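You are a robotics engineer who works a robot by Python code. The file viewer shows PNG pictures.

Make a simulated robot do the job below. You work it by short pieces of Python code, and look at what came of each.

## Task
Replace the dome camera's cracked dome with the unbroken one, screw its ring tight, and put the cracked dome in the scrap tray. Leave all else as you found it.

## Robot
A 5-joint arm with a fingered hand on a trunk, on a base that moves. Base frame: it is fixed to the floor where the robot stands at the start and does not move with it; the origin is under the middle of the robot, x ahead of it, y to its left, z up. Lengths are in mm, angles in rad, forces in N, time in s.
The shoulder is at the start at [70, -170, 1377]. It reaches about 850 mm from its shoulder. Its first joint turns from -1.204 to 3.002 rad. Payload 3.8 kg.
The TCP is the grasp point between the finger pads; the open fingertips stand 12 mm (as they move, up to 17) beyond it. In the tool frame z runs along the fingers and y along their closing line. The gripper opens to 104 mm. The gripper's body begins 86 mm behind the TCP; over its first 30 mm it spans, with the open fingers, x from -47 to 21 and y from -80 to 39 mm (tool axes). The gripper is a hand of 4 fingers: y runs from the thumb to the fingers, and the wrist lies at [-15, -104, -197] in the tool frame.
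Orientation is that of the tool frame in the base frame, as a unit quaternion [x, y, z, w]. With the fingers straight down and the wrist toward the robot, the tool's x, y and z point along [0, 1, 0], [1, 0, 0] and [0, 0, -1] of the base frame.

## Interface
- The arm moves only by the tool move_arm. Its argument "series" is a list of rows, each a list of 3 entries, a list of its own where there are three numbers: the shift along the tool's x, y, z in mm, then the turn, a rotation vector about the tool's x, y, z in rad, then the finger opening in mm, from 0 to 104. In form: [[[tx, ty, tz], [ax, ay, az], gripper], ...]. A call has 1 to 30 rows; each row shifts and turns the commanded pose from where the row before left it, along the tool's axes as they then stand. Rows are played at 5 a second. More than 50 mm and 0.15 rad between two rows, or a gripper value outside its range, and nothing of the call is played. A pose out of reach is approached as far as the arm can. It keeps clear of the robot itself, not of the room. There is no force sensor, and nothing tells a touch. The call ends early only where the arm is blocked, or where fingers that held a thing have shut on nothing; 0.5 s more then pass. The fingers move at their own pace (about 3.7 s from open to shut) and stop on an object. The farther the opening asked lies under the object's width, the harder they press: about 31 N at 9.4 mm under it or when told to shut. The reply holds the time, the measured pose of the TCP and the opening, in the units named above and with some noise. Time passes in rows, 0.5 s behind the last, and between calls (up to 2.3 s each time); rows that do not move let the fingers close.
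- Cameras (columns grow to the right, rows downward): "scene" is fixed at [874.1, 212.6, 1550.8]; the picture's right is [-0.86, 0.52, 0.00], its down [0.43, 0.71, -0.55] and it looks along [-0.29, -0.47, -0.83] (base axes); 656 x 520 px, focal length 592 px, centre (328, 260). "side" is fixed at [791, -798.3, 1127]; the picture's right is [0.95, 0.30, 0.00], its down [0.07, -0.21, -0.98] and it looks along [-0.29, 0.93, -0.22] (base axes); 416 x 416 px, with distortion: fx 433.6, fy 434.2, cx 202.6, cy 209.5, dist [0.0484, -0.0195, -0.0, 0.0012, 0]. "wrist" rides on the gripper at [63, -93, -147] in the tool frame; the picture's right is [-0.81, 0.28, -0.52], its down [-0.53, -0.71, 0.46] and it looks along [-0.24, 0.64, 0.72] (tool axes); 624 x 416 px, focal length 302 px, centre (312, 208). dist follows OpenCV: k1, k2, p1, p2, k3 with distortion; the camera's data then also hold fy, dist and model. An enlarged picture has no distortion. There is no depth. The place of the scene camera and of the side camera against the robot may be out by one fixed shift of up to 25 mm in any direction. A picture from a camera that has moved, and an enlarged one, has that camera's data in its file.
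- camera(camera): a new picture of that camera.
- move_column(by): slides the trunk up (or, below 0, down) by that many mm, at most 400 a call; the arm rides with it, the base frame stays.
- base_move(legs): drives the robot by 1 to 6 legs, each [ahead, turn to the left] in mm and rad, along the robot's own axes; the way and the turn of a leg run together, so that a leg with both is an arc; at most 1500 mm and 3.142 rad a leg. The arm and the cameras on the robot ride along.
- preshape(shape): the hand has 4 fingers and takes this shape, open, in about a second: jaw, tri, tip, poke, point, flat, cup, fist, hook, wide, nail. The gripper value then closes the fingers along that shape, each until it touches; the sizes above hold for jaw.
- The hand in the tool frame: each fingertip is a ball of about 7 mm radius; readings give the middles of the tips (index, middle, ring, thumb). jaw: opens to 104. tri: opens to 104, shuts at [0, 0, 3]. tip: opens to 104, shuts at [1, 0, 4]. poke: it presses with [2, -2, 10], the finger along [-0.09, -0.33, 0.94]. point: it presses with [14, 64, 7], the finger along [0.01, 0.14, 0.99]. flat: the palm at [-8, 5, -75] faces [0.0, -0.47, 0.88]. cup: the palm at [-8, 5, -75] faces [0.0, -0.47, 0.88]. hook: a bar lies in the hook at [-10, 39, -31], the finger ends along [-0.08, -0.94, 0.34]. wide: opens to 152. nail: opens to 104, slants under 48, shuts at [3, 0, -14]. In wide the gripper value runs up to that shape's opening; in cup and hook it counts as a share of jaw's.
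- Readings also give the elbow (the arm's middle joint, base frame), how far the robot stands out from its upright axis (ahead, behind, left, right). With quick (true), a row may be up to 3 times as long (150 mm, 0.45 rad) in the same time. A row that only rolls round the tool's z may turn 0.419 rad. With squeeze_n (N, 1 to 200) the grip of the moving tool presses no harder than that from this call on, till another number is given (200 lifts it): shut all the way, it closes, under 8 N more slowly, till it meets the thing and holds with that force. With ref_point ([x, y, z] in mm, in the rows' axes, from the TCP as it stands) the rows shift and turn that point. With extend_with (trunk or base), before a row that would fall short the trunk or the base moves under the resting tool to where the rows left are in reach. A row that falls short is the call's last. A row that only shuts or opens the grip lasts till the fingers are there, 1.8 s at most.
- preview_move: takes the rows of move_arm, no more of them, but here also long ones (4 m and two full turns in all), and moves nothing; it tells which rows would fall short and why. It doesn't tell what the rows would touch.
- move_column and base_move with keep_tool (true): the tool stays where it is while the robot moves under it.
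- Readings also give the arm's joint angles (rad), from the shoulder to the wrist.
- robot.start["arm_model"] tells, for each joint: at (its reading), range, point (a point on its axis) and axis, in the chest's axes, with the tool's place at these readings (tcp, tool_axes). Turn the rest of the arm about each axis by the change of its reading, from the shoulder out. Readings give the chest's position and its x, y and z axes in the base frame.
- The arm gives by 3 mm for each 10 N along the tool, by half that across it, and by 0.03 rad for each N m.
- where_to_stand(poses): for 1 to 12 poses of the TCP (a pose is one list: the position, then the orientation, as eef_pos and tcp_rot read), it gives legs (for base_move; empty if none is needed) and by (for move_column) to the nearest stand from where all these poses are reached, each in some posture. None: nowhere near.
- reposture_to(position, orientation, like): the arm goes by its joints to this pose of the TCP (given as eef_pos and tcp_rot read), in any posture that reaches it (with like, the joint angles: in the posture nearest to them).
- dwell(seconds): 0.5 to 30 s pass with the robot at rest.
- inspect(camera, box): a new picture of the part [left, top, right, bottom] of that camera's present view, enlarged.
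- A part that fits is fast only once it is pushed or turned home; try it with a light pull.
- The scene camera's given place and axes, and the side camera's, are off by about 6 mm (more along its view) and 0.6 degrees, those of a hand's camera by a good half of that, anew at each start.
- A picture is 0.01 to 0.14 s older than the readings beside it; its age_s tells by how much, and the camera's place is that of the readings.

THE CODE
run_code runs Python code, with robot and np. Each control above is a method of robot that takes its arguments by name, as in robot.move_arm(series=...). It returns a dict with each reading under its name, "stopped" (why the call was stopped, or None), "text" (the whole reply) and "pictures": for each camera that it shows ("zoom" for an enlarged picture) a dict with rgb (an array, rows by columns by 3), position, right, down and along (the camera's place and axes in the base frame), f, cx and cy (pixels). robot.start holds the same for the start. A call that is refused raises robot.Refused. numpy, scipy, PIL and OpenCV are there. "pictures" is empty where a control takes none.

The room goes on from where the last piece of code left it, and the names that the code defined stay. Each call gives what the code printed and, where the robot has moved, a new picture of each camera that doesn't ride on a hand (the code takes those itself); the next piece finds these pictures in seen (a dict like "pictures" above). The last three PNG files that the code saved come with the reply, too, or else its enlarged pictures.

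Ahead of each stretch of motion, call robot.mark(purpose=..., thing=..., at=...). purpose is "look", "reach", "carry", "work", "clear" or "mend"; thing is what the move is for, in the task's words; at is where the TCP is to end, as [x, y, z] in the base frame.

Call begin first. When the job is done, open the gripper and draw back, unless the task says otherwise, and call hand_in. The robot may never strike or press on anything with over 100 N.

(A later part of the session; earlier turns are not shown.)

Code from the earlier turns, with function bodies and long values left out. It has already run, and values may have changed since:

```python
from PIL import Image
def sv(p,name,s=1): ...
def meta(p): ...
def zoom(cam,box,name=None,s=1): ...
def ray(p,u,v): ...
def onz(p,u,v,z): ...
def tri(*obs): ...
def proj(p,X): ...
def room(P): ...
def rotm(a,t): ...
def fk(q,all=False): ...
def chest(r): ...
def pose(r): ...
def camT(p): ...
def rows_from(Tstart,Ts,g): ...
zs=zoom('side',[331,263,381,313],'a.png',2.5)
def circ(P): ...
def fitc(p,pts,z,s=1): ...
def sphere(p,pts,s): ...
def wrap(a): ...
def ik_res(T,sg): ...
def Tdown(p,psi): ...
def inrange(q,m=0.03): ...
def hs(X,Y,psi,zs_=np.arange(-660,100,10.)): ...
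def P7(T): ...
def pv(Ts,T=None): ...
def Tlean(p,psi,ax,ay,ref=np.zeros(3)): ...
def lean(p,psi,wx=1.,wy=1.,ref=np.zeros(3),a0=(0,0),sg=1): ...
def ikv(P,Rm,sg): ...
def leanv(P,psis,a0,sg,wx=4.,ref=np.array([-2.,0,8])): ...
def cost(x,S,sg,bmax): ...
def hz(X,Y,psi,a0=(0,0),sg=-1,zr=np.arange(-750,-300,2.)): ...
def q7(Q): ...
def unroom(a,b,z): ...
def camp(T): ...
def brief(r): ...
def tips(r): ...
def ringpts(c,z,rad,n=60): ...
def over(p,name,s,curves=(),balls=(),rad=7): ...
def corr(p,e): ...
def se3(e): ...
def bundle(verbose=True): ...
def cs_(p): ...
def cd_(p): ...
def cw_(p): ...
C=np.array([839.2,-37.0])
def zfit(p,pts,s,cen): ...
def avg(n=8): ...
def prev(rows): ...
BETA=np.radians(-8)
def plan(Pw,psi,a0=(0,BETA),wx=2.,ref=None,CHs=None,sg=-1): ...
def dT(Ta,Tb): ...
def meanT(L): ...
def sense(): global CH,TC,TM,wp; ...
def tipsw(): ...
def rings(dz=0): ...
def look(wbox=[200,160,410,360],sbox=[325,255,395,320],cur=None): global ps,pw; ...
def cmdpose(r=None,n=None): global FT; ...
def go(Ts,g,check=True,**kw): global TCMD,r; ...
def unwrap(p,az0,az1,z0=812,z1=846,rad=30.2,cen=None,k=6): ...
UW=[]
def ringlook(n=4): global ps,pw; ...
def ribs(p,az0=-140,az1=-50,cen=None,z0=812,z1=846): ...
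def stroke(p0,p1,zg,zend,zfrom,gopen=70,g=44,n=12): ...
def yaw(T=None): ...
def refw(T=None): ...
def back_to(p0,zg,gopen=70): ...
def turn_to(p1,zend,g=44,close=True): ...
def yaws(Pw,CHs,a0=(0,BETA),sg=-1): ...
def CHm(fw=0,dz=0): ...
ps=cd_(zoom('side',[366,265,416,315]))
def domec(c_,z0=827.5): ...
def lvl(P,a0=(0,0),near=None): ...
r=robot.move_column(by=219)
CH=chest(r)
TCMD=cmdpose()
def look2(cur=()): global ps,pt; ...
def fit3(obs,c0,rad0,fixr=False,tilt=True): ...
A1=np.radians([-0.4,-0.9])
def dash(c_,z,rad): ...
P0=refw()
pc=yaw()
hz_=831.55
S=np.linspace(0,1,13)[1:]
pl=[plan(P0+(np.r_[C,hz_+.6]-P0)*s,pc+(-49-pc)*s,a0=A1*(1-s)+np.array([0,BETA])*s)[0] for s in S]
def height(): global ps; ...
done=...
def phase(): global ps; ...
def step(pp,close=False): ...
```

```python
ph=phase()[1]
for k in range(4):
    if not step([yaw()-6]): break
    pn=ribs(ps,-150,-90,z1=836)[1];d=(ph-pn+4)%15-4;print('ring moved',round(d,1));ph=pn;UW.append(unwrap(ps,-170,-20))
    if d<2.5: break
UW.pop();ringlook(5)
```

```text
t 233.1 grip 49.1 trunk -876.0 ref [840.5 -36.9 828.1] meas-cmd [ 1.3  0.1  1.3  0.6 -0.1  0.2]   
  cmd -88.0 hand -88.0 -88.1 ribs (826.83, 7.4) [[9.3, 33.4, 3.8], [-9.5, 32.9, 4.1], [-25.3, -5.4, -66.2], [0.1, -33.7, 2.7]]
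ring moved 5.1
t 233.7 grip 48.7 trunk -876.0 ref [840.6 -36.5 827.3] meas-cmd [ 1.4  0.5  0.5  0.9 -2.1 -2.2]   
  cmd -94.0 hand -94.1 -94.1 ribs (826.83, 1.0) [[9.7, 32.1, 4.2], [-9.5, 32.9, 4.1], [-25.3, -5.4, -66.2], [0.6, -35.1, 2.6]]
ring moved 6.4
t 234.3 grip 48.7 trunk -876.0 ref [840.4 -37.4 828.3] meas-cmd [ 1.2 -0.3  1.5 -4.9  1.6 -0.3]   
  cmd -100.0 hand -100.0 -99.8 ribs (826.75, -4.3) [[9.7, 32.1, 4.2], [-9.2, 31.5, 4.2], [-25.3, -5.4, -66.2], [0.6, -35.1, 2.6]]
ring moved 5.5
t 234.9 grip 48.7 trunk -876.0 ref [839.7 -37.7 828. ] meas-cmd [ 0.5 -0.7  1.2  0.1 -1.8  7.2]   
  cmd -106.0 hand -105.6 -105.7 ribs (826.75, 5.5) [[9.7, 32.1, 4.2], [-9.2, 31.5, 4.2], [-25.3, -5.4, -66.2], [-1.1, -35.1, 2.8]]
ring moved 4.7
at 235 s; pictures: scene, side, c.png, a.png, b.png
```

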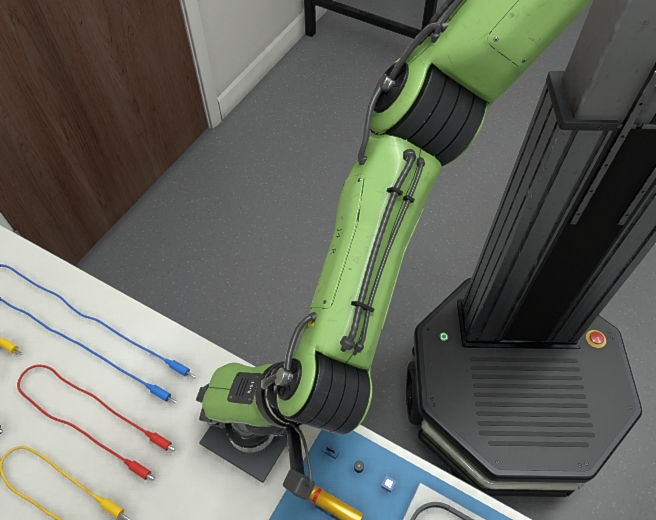

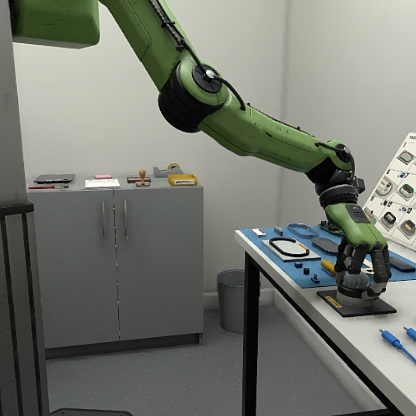

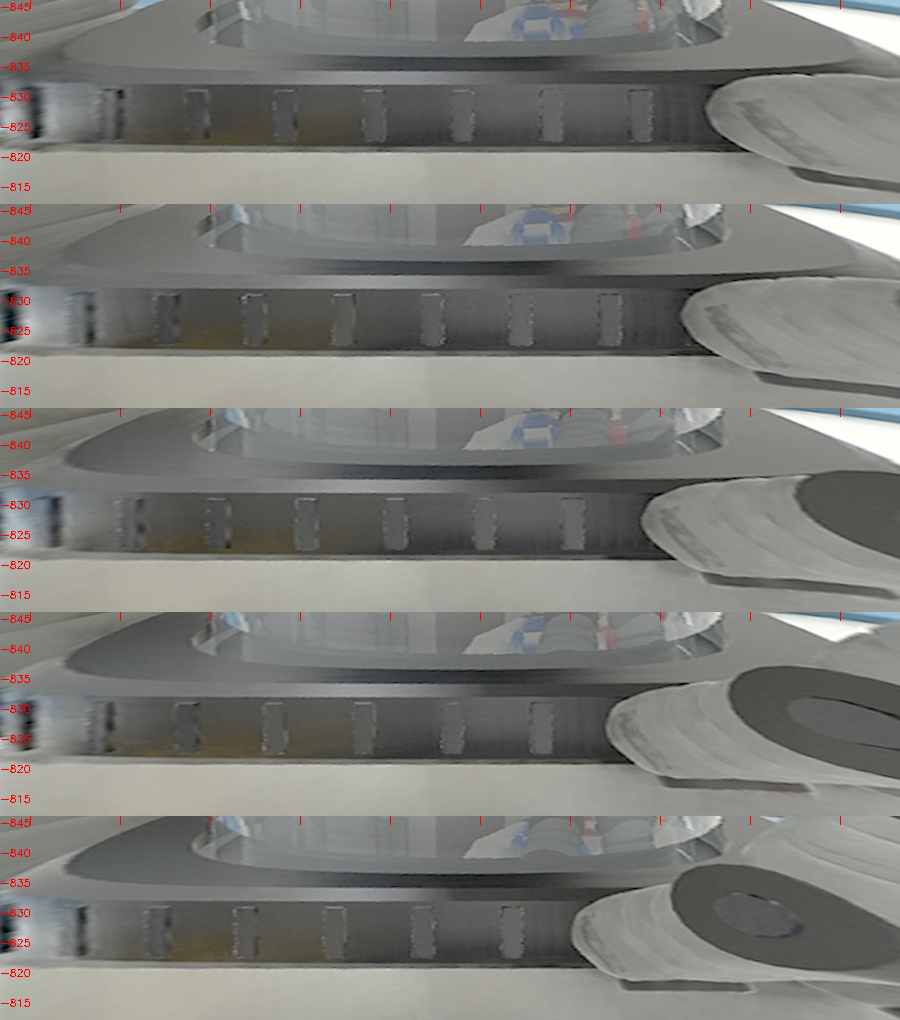

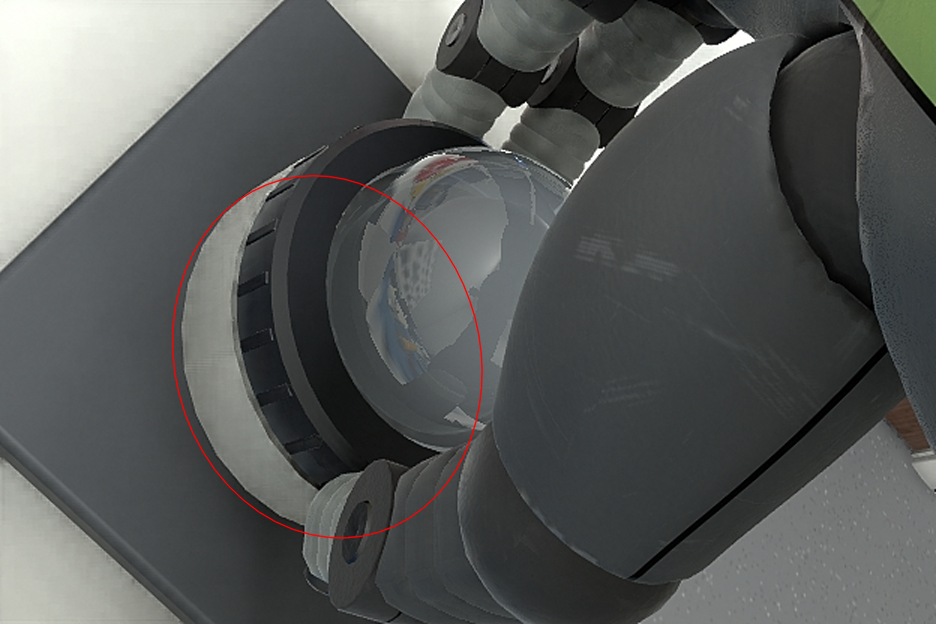

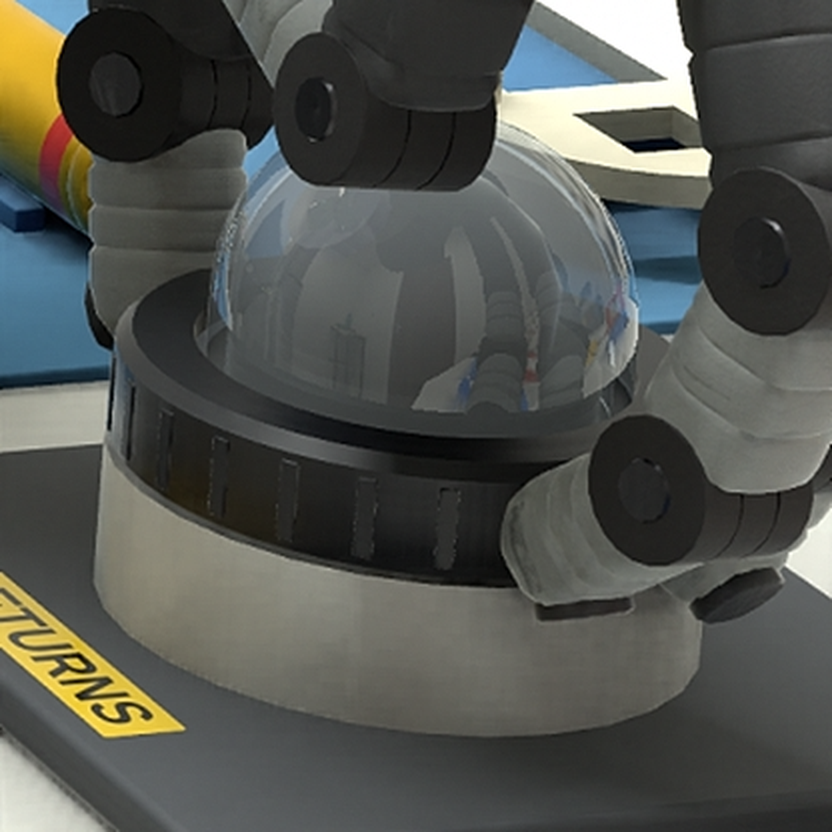

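```python
def ph2(): return ribs(ps,-156,-108,z1=836)[1]
ph=ph2()
for k in range(3):
    if not step([yaw()-6]): break
    pn=ph2();d=(ph-pn+4)%15-4;print('ring moved',round(d,1));ph=pn;UW.append(unwrap(ps,-170,-20))
    if d<2.5: break
UW.pop();ringlook(5)
```

```text
t 235.5 grip 48.6 trunk -876.0 ref [841.8 -38.2 826.8] meas-cmd [ 2.6 -1.2  0.  -4.   2.6  4.1]   
  cmd -112.0 hand -111.8 -111.9 ribs (826.75, 0.8) [[9.7, 32.1, 4.2], [-8.5, 33.1, 4.2], [-25.3, -5.4, -66.2], [-1.5, -35.3, 3.2]]
ring moved 4.6
t 236.1 grip 48.8 trunk -876.0 ref [839.7 -36.5 827.4] meas-cmd [ 0.5  0.5  0.6 -0.5 -5.7  6. ]   
  cmd -118.0 hand -117.7 -117.7 ribs (826.67, -3.4) [[9.8, 32.2, 3.3], [-7.6, 33.2, 3.4], [-25.3, -5.4, -66.2], [-1.9, -34.9, 2.2]]
ring moved 3.5
t 236.8 grip 48.8 trunk -876.0 ref [840.3 -36.7 827.4] meas-cmd [ 1.1  0.3  0.6 -0.4 -4.7  9.4]   
  cmd -124.0 hand -123.5 -123.4 ribs (826.67, 7.1) [[9.8, 32.2, 3.3], [-7.6, 33.2, 3.4], [-25.3, -5.4, -66.2], [-1.9, -34.9, 2.2]]
ring moved 5.1
at 237 s; pictures: scene, side, c.png, a.png, b.png
```

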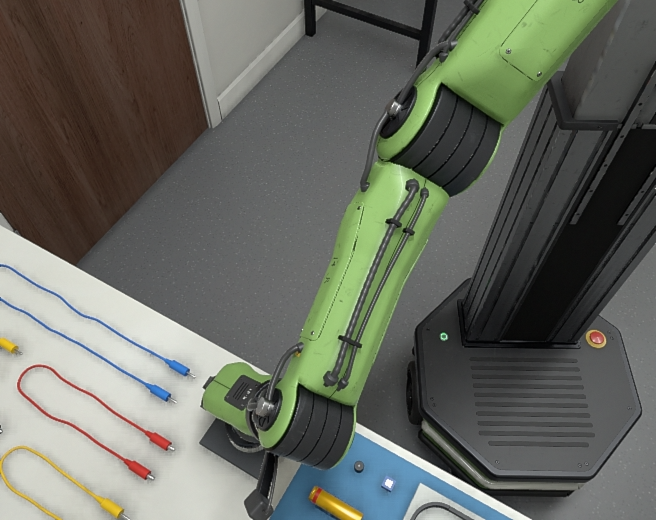

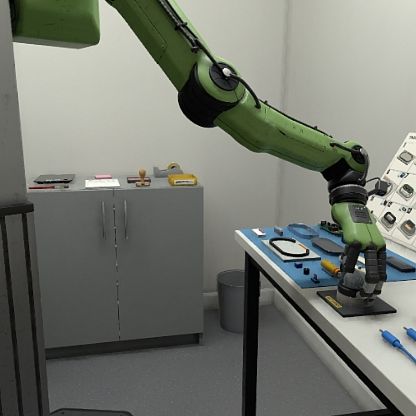

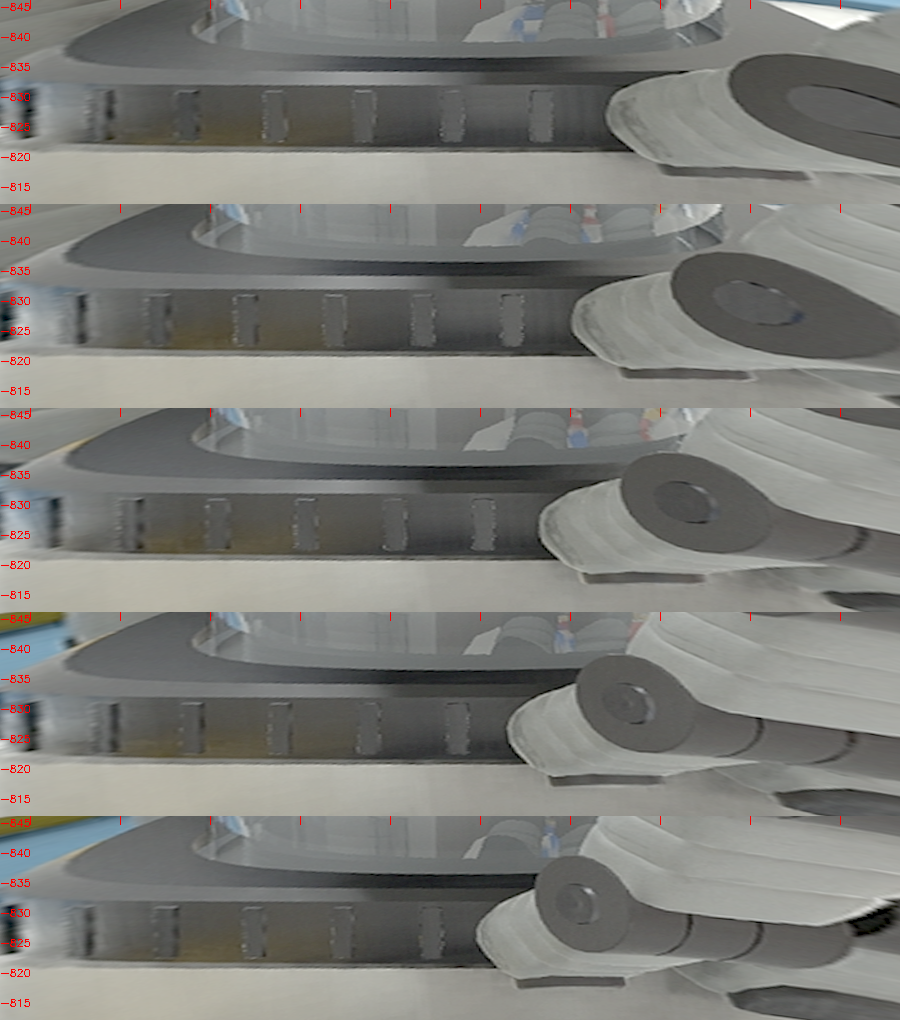

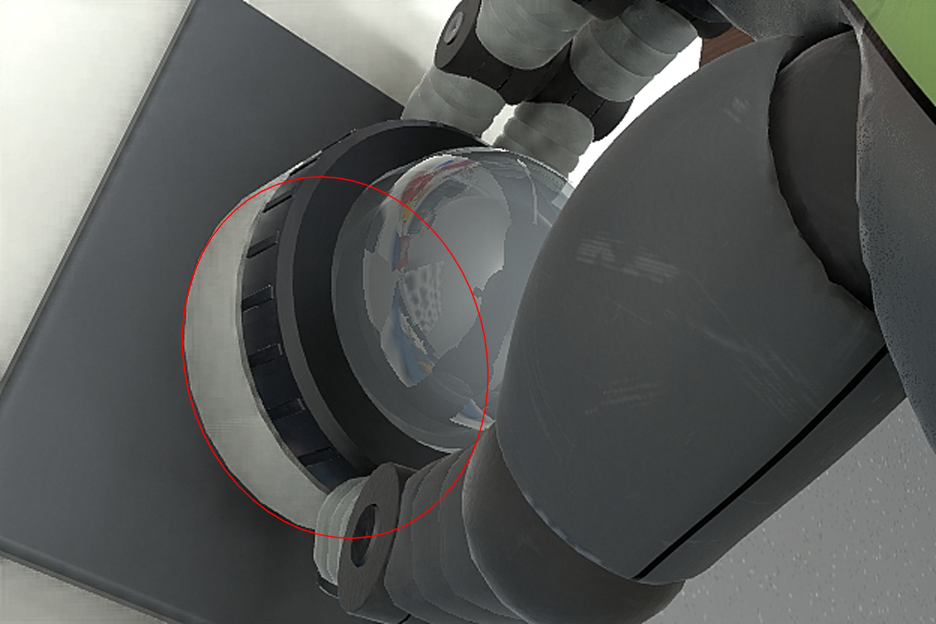

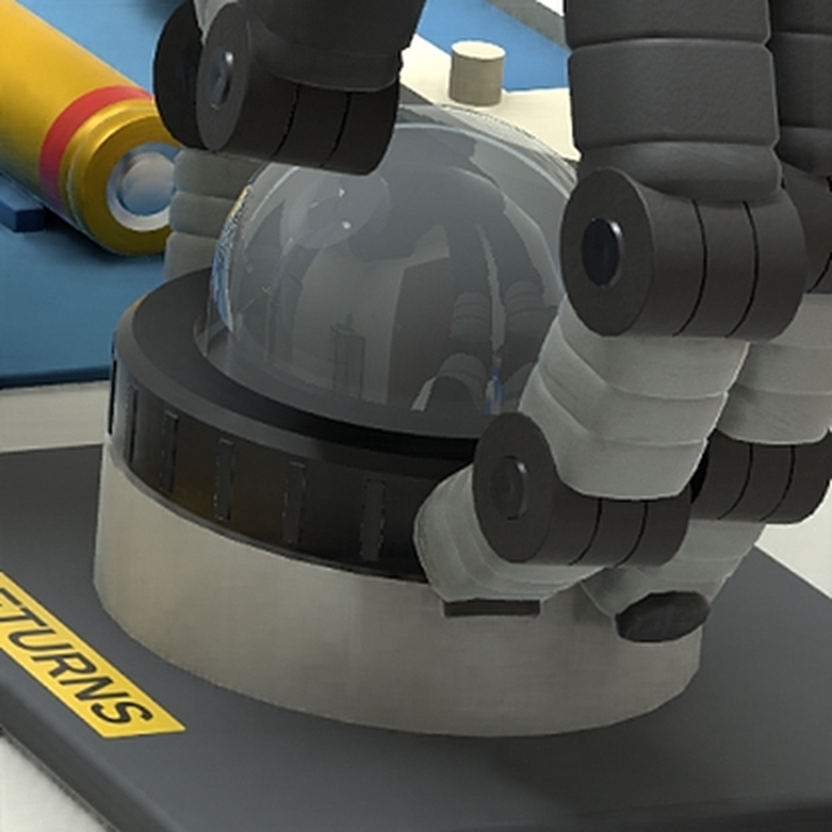

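```python
for k in range(3):
    if not step([yaw()-6]): break
    pn=ribs(ps,-156,-116,z1=836)[1];d=(ph-pn+4)%15-4;print('ring moved',round(d,1));ph=pn;UW.append(unwrap(ps,-170,-20))
    if d<1.8: break
UW.pop();ringlook(5)
```

```text
t 237.5 grip 48.5 trunk -876.0 ref [841.1 -38.3 827.7] meas-cmd [ 1.9 -1.3  0.9 -0.3 -2.3 19.2]   
  cmd -130.0 hand -128.9 -128.9 ribs (826.58, 3.8) [[9.8, 32.2, 3.3], [-7.6, 33.2, 3.4], [-25.3, -5.4, -66.2], [-1.9, -34.9, 2.2]]
ring moved 4.3
t 238.3 grip 49.4 trunk -876.0 ref [839.3 -37.3 827.9] meas-cmd [ 0.1 -0.3  1.1 -0.8  5.  14.6]   
  cmd -136.0 hand -135.2 -135.2 ribs (827.83, 3.0) [[9.3, 33.3, 3.8], [-7.7, 31.6, 4.5], [-25.3, -5.4, -66.2], [-0.5, -34.2, 2.9]]
ring moved 0.9
at 238 s; pictures: scene, side, c.png, a.png, b.png
```

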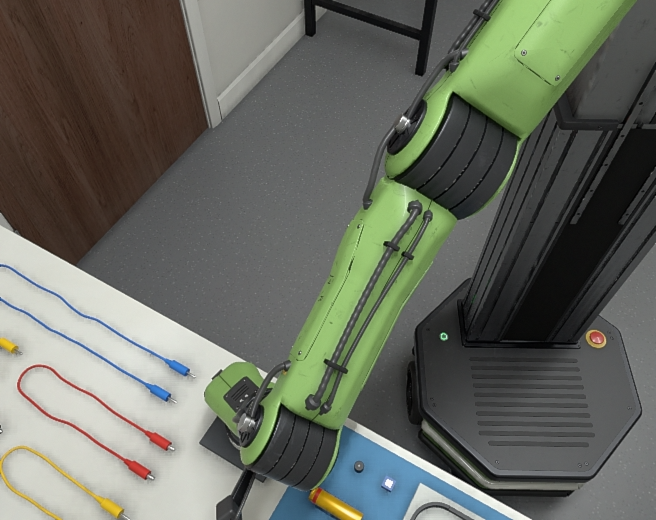

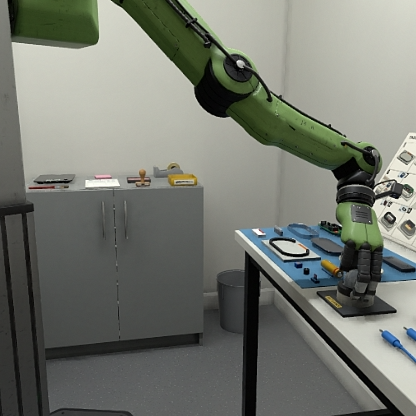

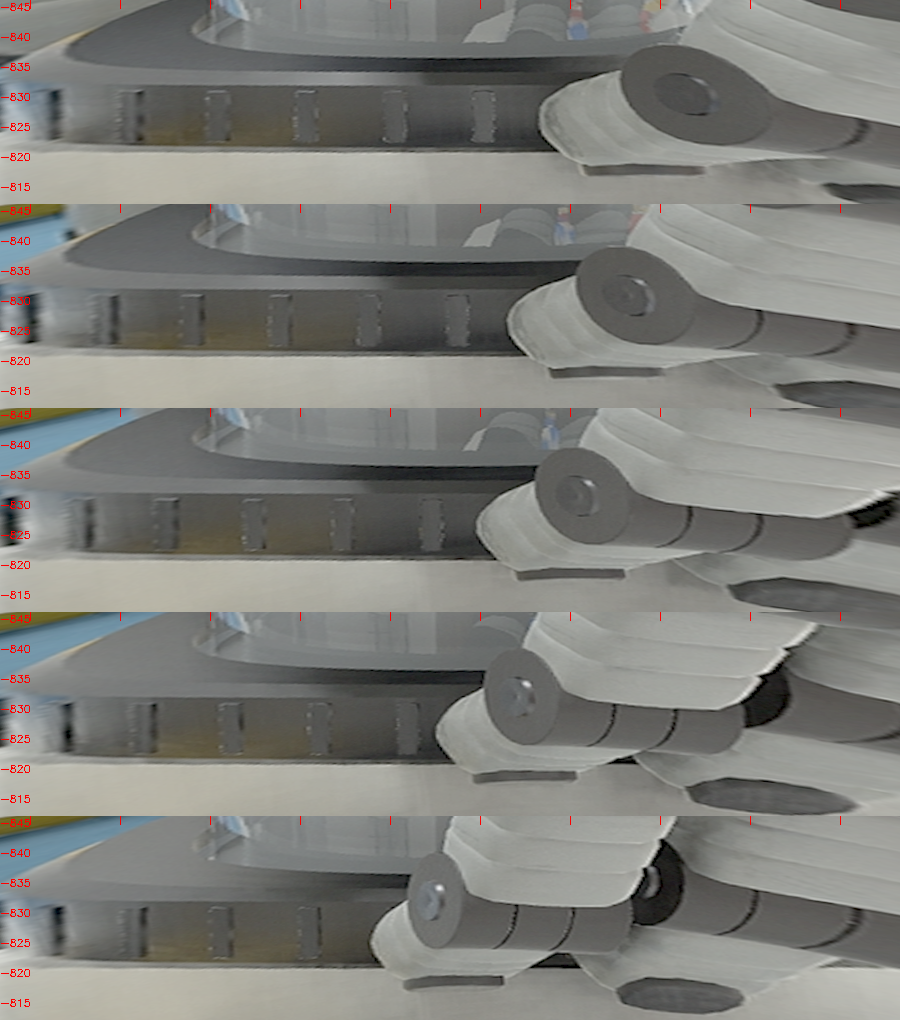

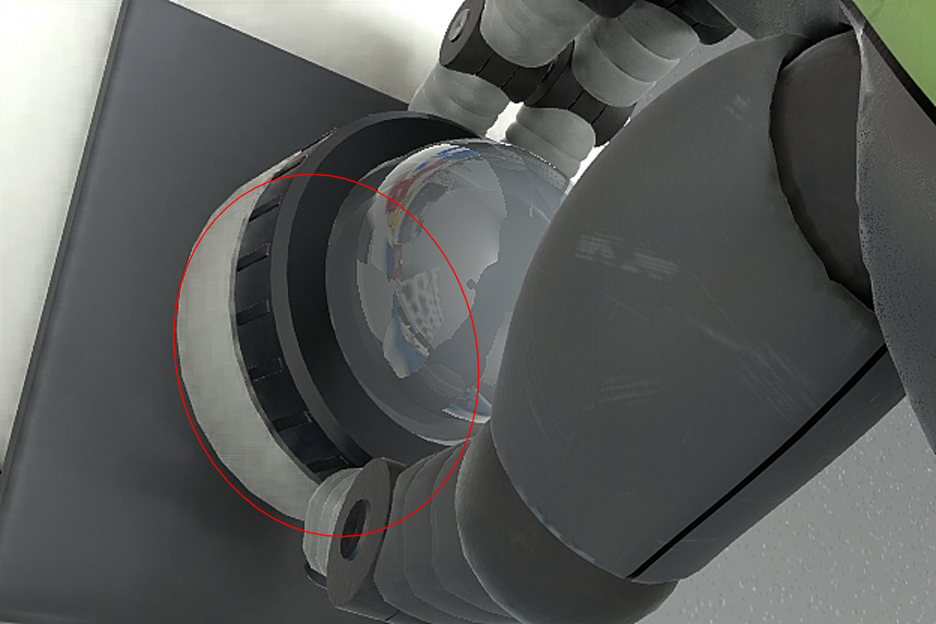

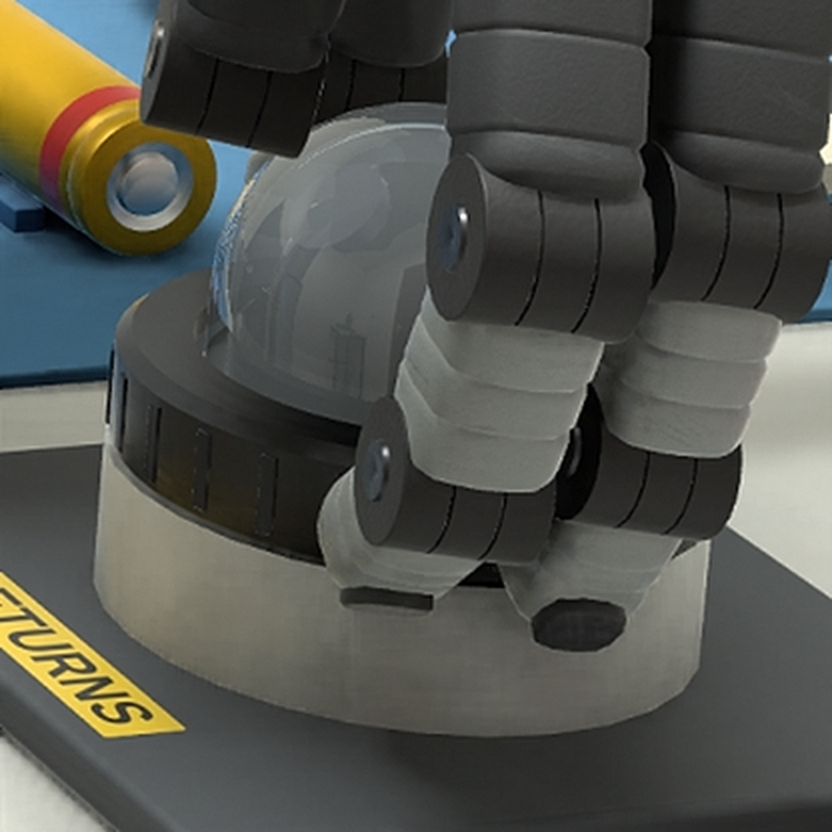

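```python
pl=[plan(np.r_[C,z],p,wx=wx_) for z,p,wx_ in [(833,-135,2),(846,-133,1.7),(864,-130,1.4),(884,-126,1.2)]]
qa=q7(pl[-1][2]);qb=qa+np.array([-0.42,0.05,0,0.85,0,-0.05,0])
Ts=[x[0] for x in pl]+[CH@fk(qa+(qb-qa)*s) for s in (.14,.3,.48,.66,.82,.94,1)]
for T in Ts: print(room(T[:3,3]),T[2,3].round(),(np.array([[9,46,4],[-9,46,4],[0,-47,3]])@T[:3,:3].T+T[:3,3])[:,2].min().round())
print(prev(rows_from(TCMD,Ts,80))[0])
```

```text
[ 715. -441.] 837.0 832.0
[ 715. -441.] 850.0 846.0
[ 715. -441.] 868.0 863.0
[ 715. -441.] 888.0 883.0
[ 717. -434.] 896.0 890.0
[ 716. -423.] 906.0 900.0
[ 711. -408.] 917.0 912.0
[ 702. -390.] 930.0 925.0
[ 691. -373.] 942.0 938.0
[ 680. -359.] 952.0 948.0
[ 675. -352.] 958.0 954.0
every row is in reach
at 238 s; pictures: scene, side
```

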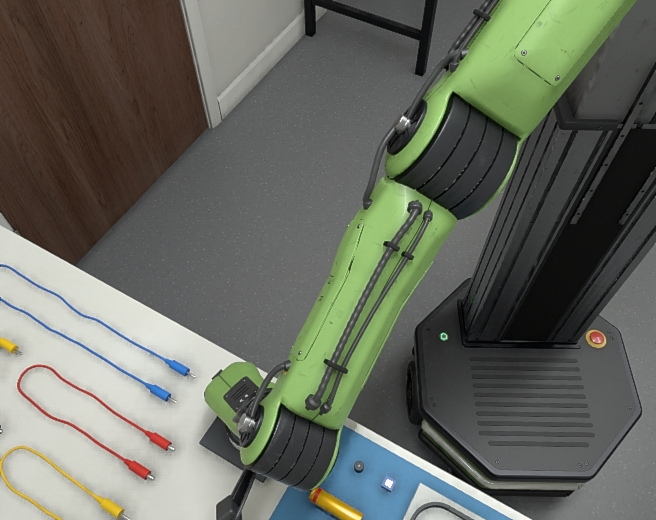

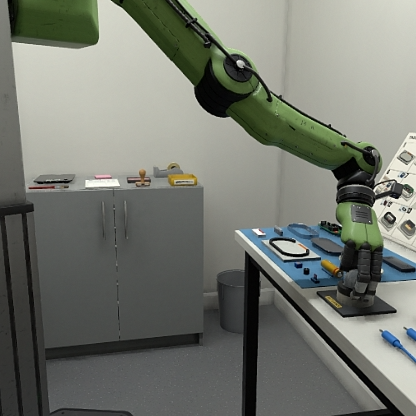

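```python
qb=qa+np.array([-0.65,0.08,0,1.1,0,0.15,-0.55])
Ts=[x[0] for x in pl]+[CH@fk(qa+(qb-qa)*s) for s in (.1,.22,.35,.48,.61,.74,.86,.95,1)]
lows=[(np.array([[9,58,4],[-9,58,4],[0,-60,3]])@T[:3,:3].T+T[:3,3])[:,2].min().round() for T in Ts];print(lows,room(Ts[-1][:3,3]))
assert min(lows[4:])>882
robot.mark(purpose='clear',thing="dome camera's ring",at=[float(x) for x in Ts[-1][:3,3]])
go([TCMD]+Ts,[72,78,84,90,96]+[104]*9)
sv(wp,'a.png',1.5)
ps=cd_(zoom('side',[331,263,381,313]));print(ribs(ps),ribs(cd_(zs)))
pt=zoom('scene',[215,395,291,455],'c.png',1.5)
Image.fromarray(np.hstack([zs['rgb'],ps['rgb']]).astype(np.uint8)).resize((1498,749),Image.LANCZOS).save('b.png')
```

```text
[np.float64(833.0), np.float64(846.0), np.float64(863.0), np.float64(882.0), np.float64(886.0), np.float64(891.0), np.float64(899.0), np.float64(907.0), np.float64(917.0), np.float64(927.0), np.float64(938.0), np.float64(948.0), np.float64(954.0)] [ 614. -317.]
Traceback (most recent call last):
  File "code76", line 6, in <module>
    go([TCMD]+Ts,[72,78,84,90,96]+[104]*9)
    ~~^^^^^^^^^^^^^^^^^^^^^^^^^^^^^^^^^^^^
  File "code35", line 10, in go
    r=robot.move_arm(series=rows,**kw);sense()
Refused: row 8 steps farther than a row can; nothing moved
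at 238 s; pictures: scene, side
```

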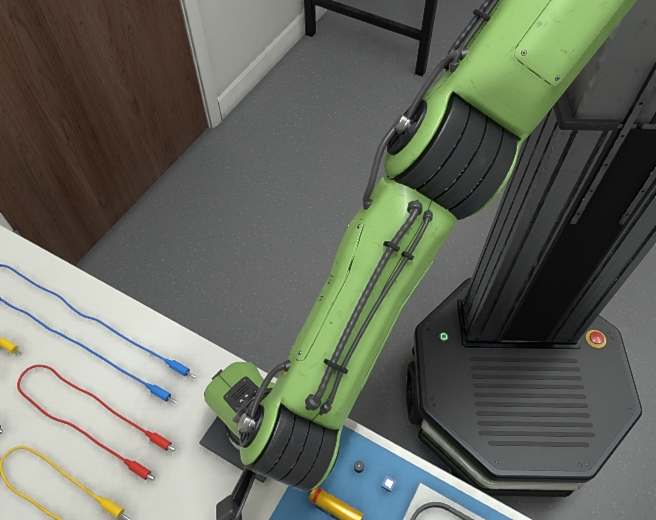

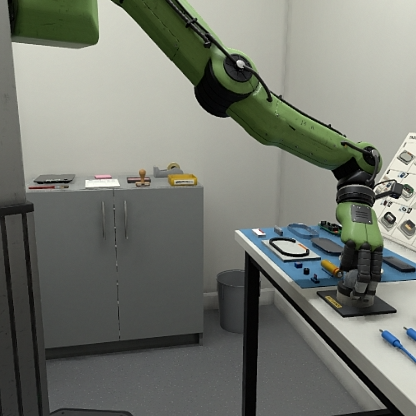

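```python
Ts=[x[0] for x in pl]+[CH@fk(qa+(qb-qa)*s) for s in (.09,.19,.29,.39,.49,.59,.69,.79,.88,.95,1)]
go([TCMD]+Ts,[72,78,84,90,96]+[104]*11)
sv(wp,'a.png',1.5)
ps=cd_(zoom('side',[331,263,381,313]));print(ribs(ps),ribs(cd_(zs)))
pt=zoom('scene',[215,395,291,455],'c.png',1.5)
Image.fromarray(np.hstack([zs['rgb'],ps['rgb']]).astype(np.uint8)).resize((1498,749),Image.LANCZOS).save('b.png')
```

```text
t 243.5 grip 100.4 trunk -876.0 ref [689.   21.3 957.1] meas-cmd [-1.8 -0.8  1.2 -0.   1.1 -4.5]   
(826.92, 1.6) (826.92, -0.9)
at 244 s; pictures: scene, side, a.png, c.png, b.png
```

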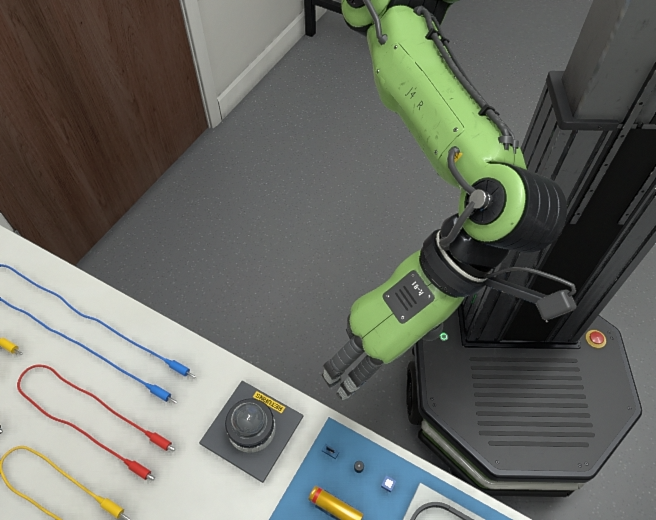

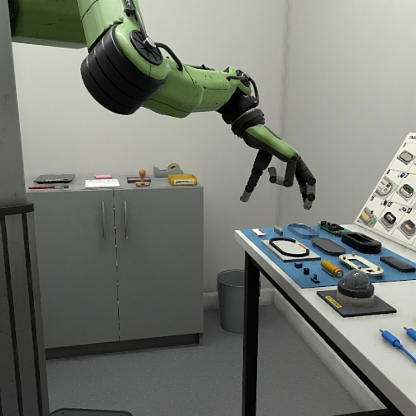

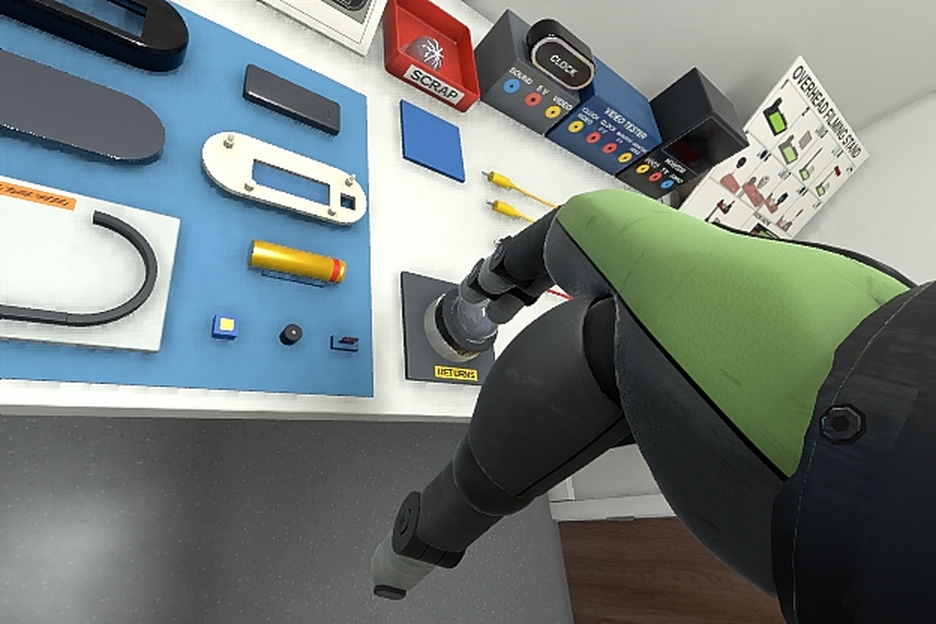

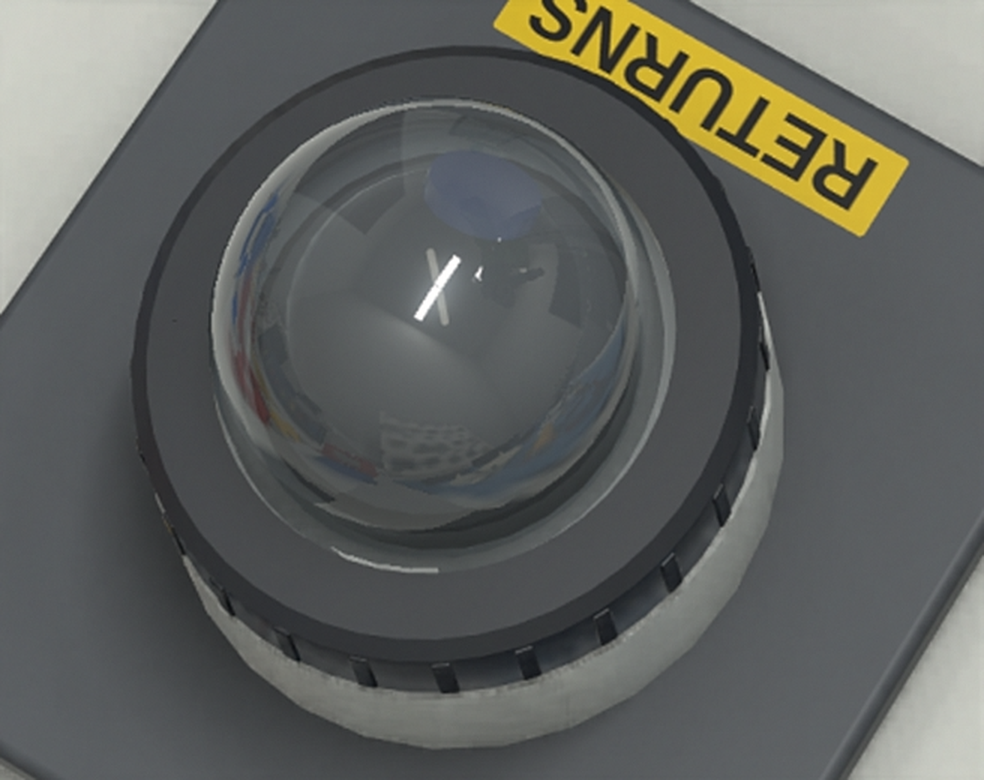

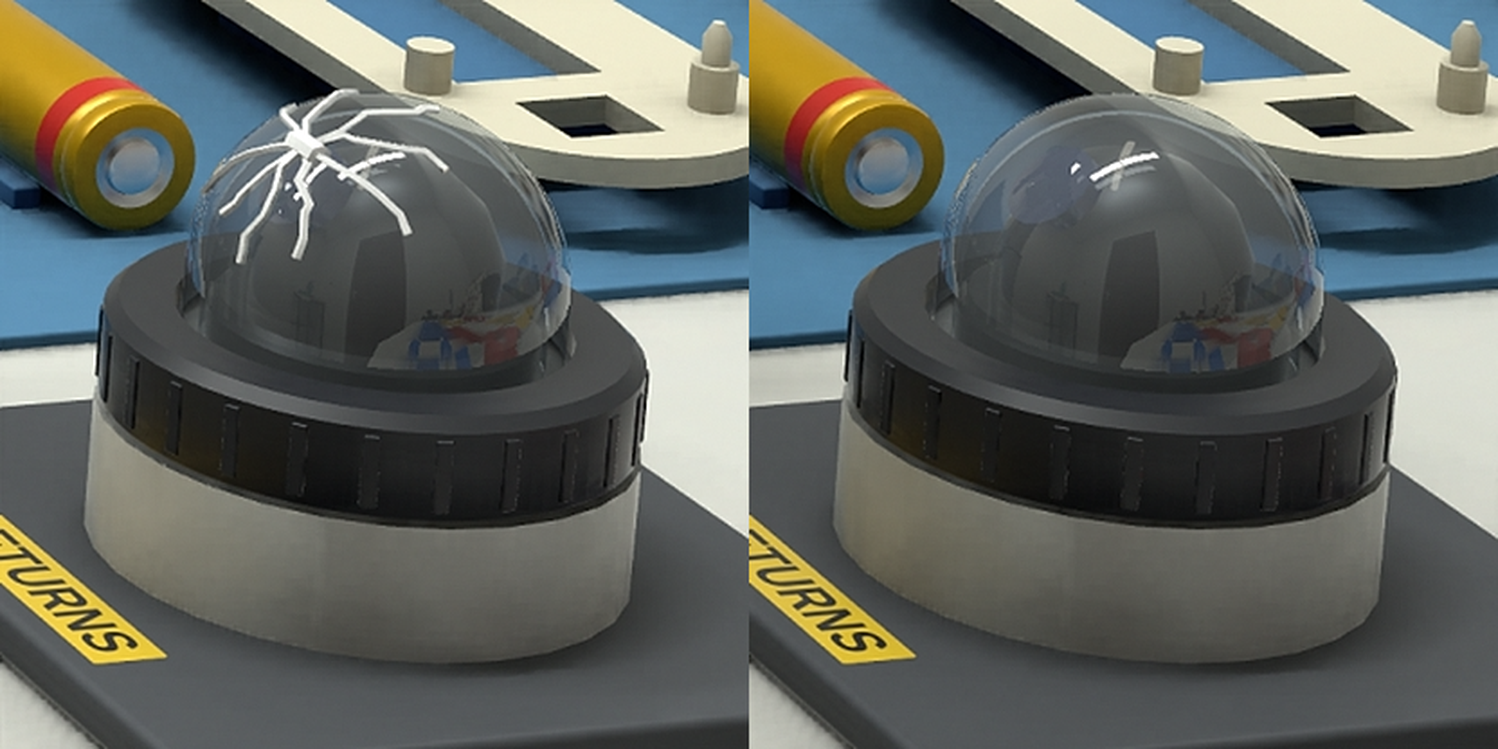

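Request:
hand_in()

```text
Handed in.
```

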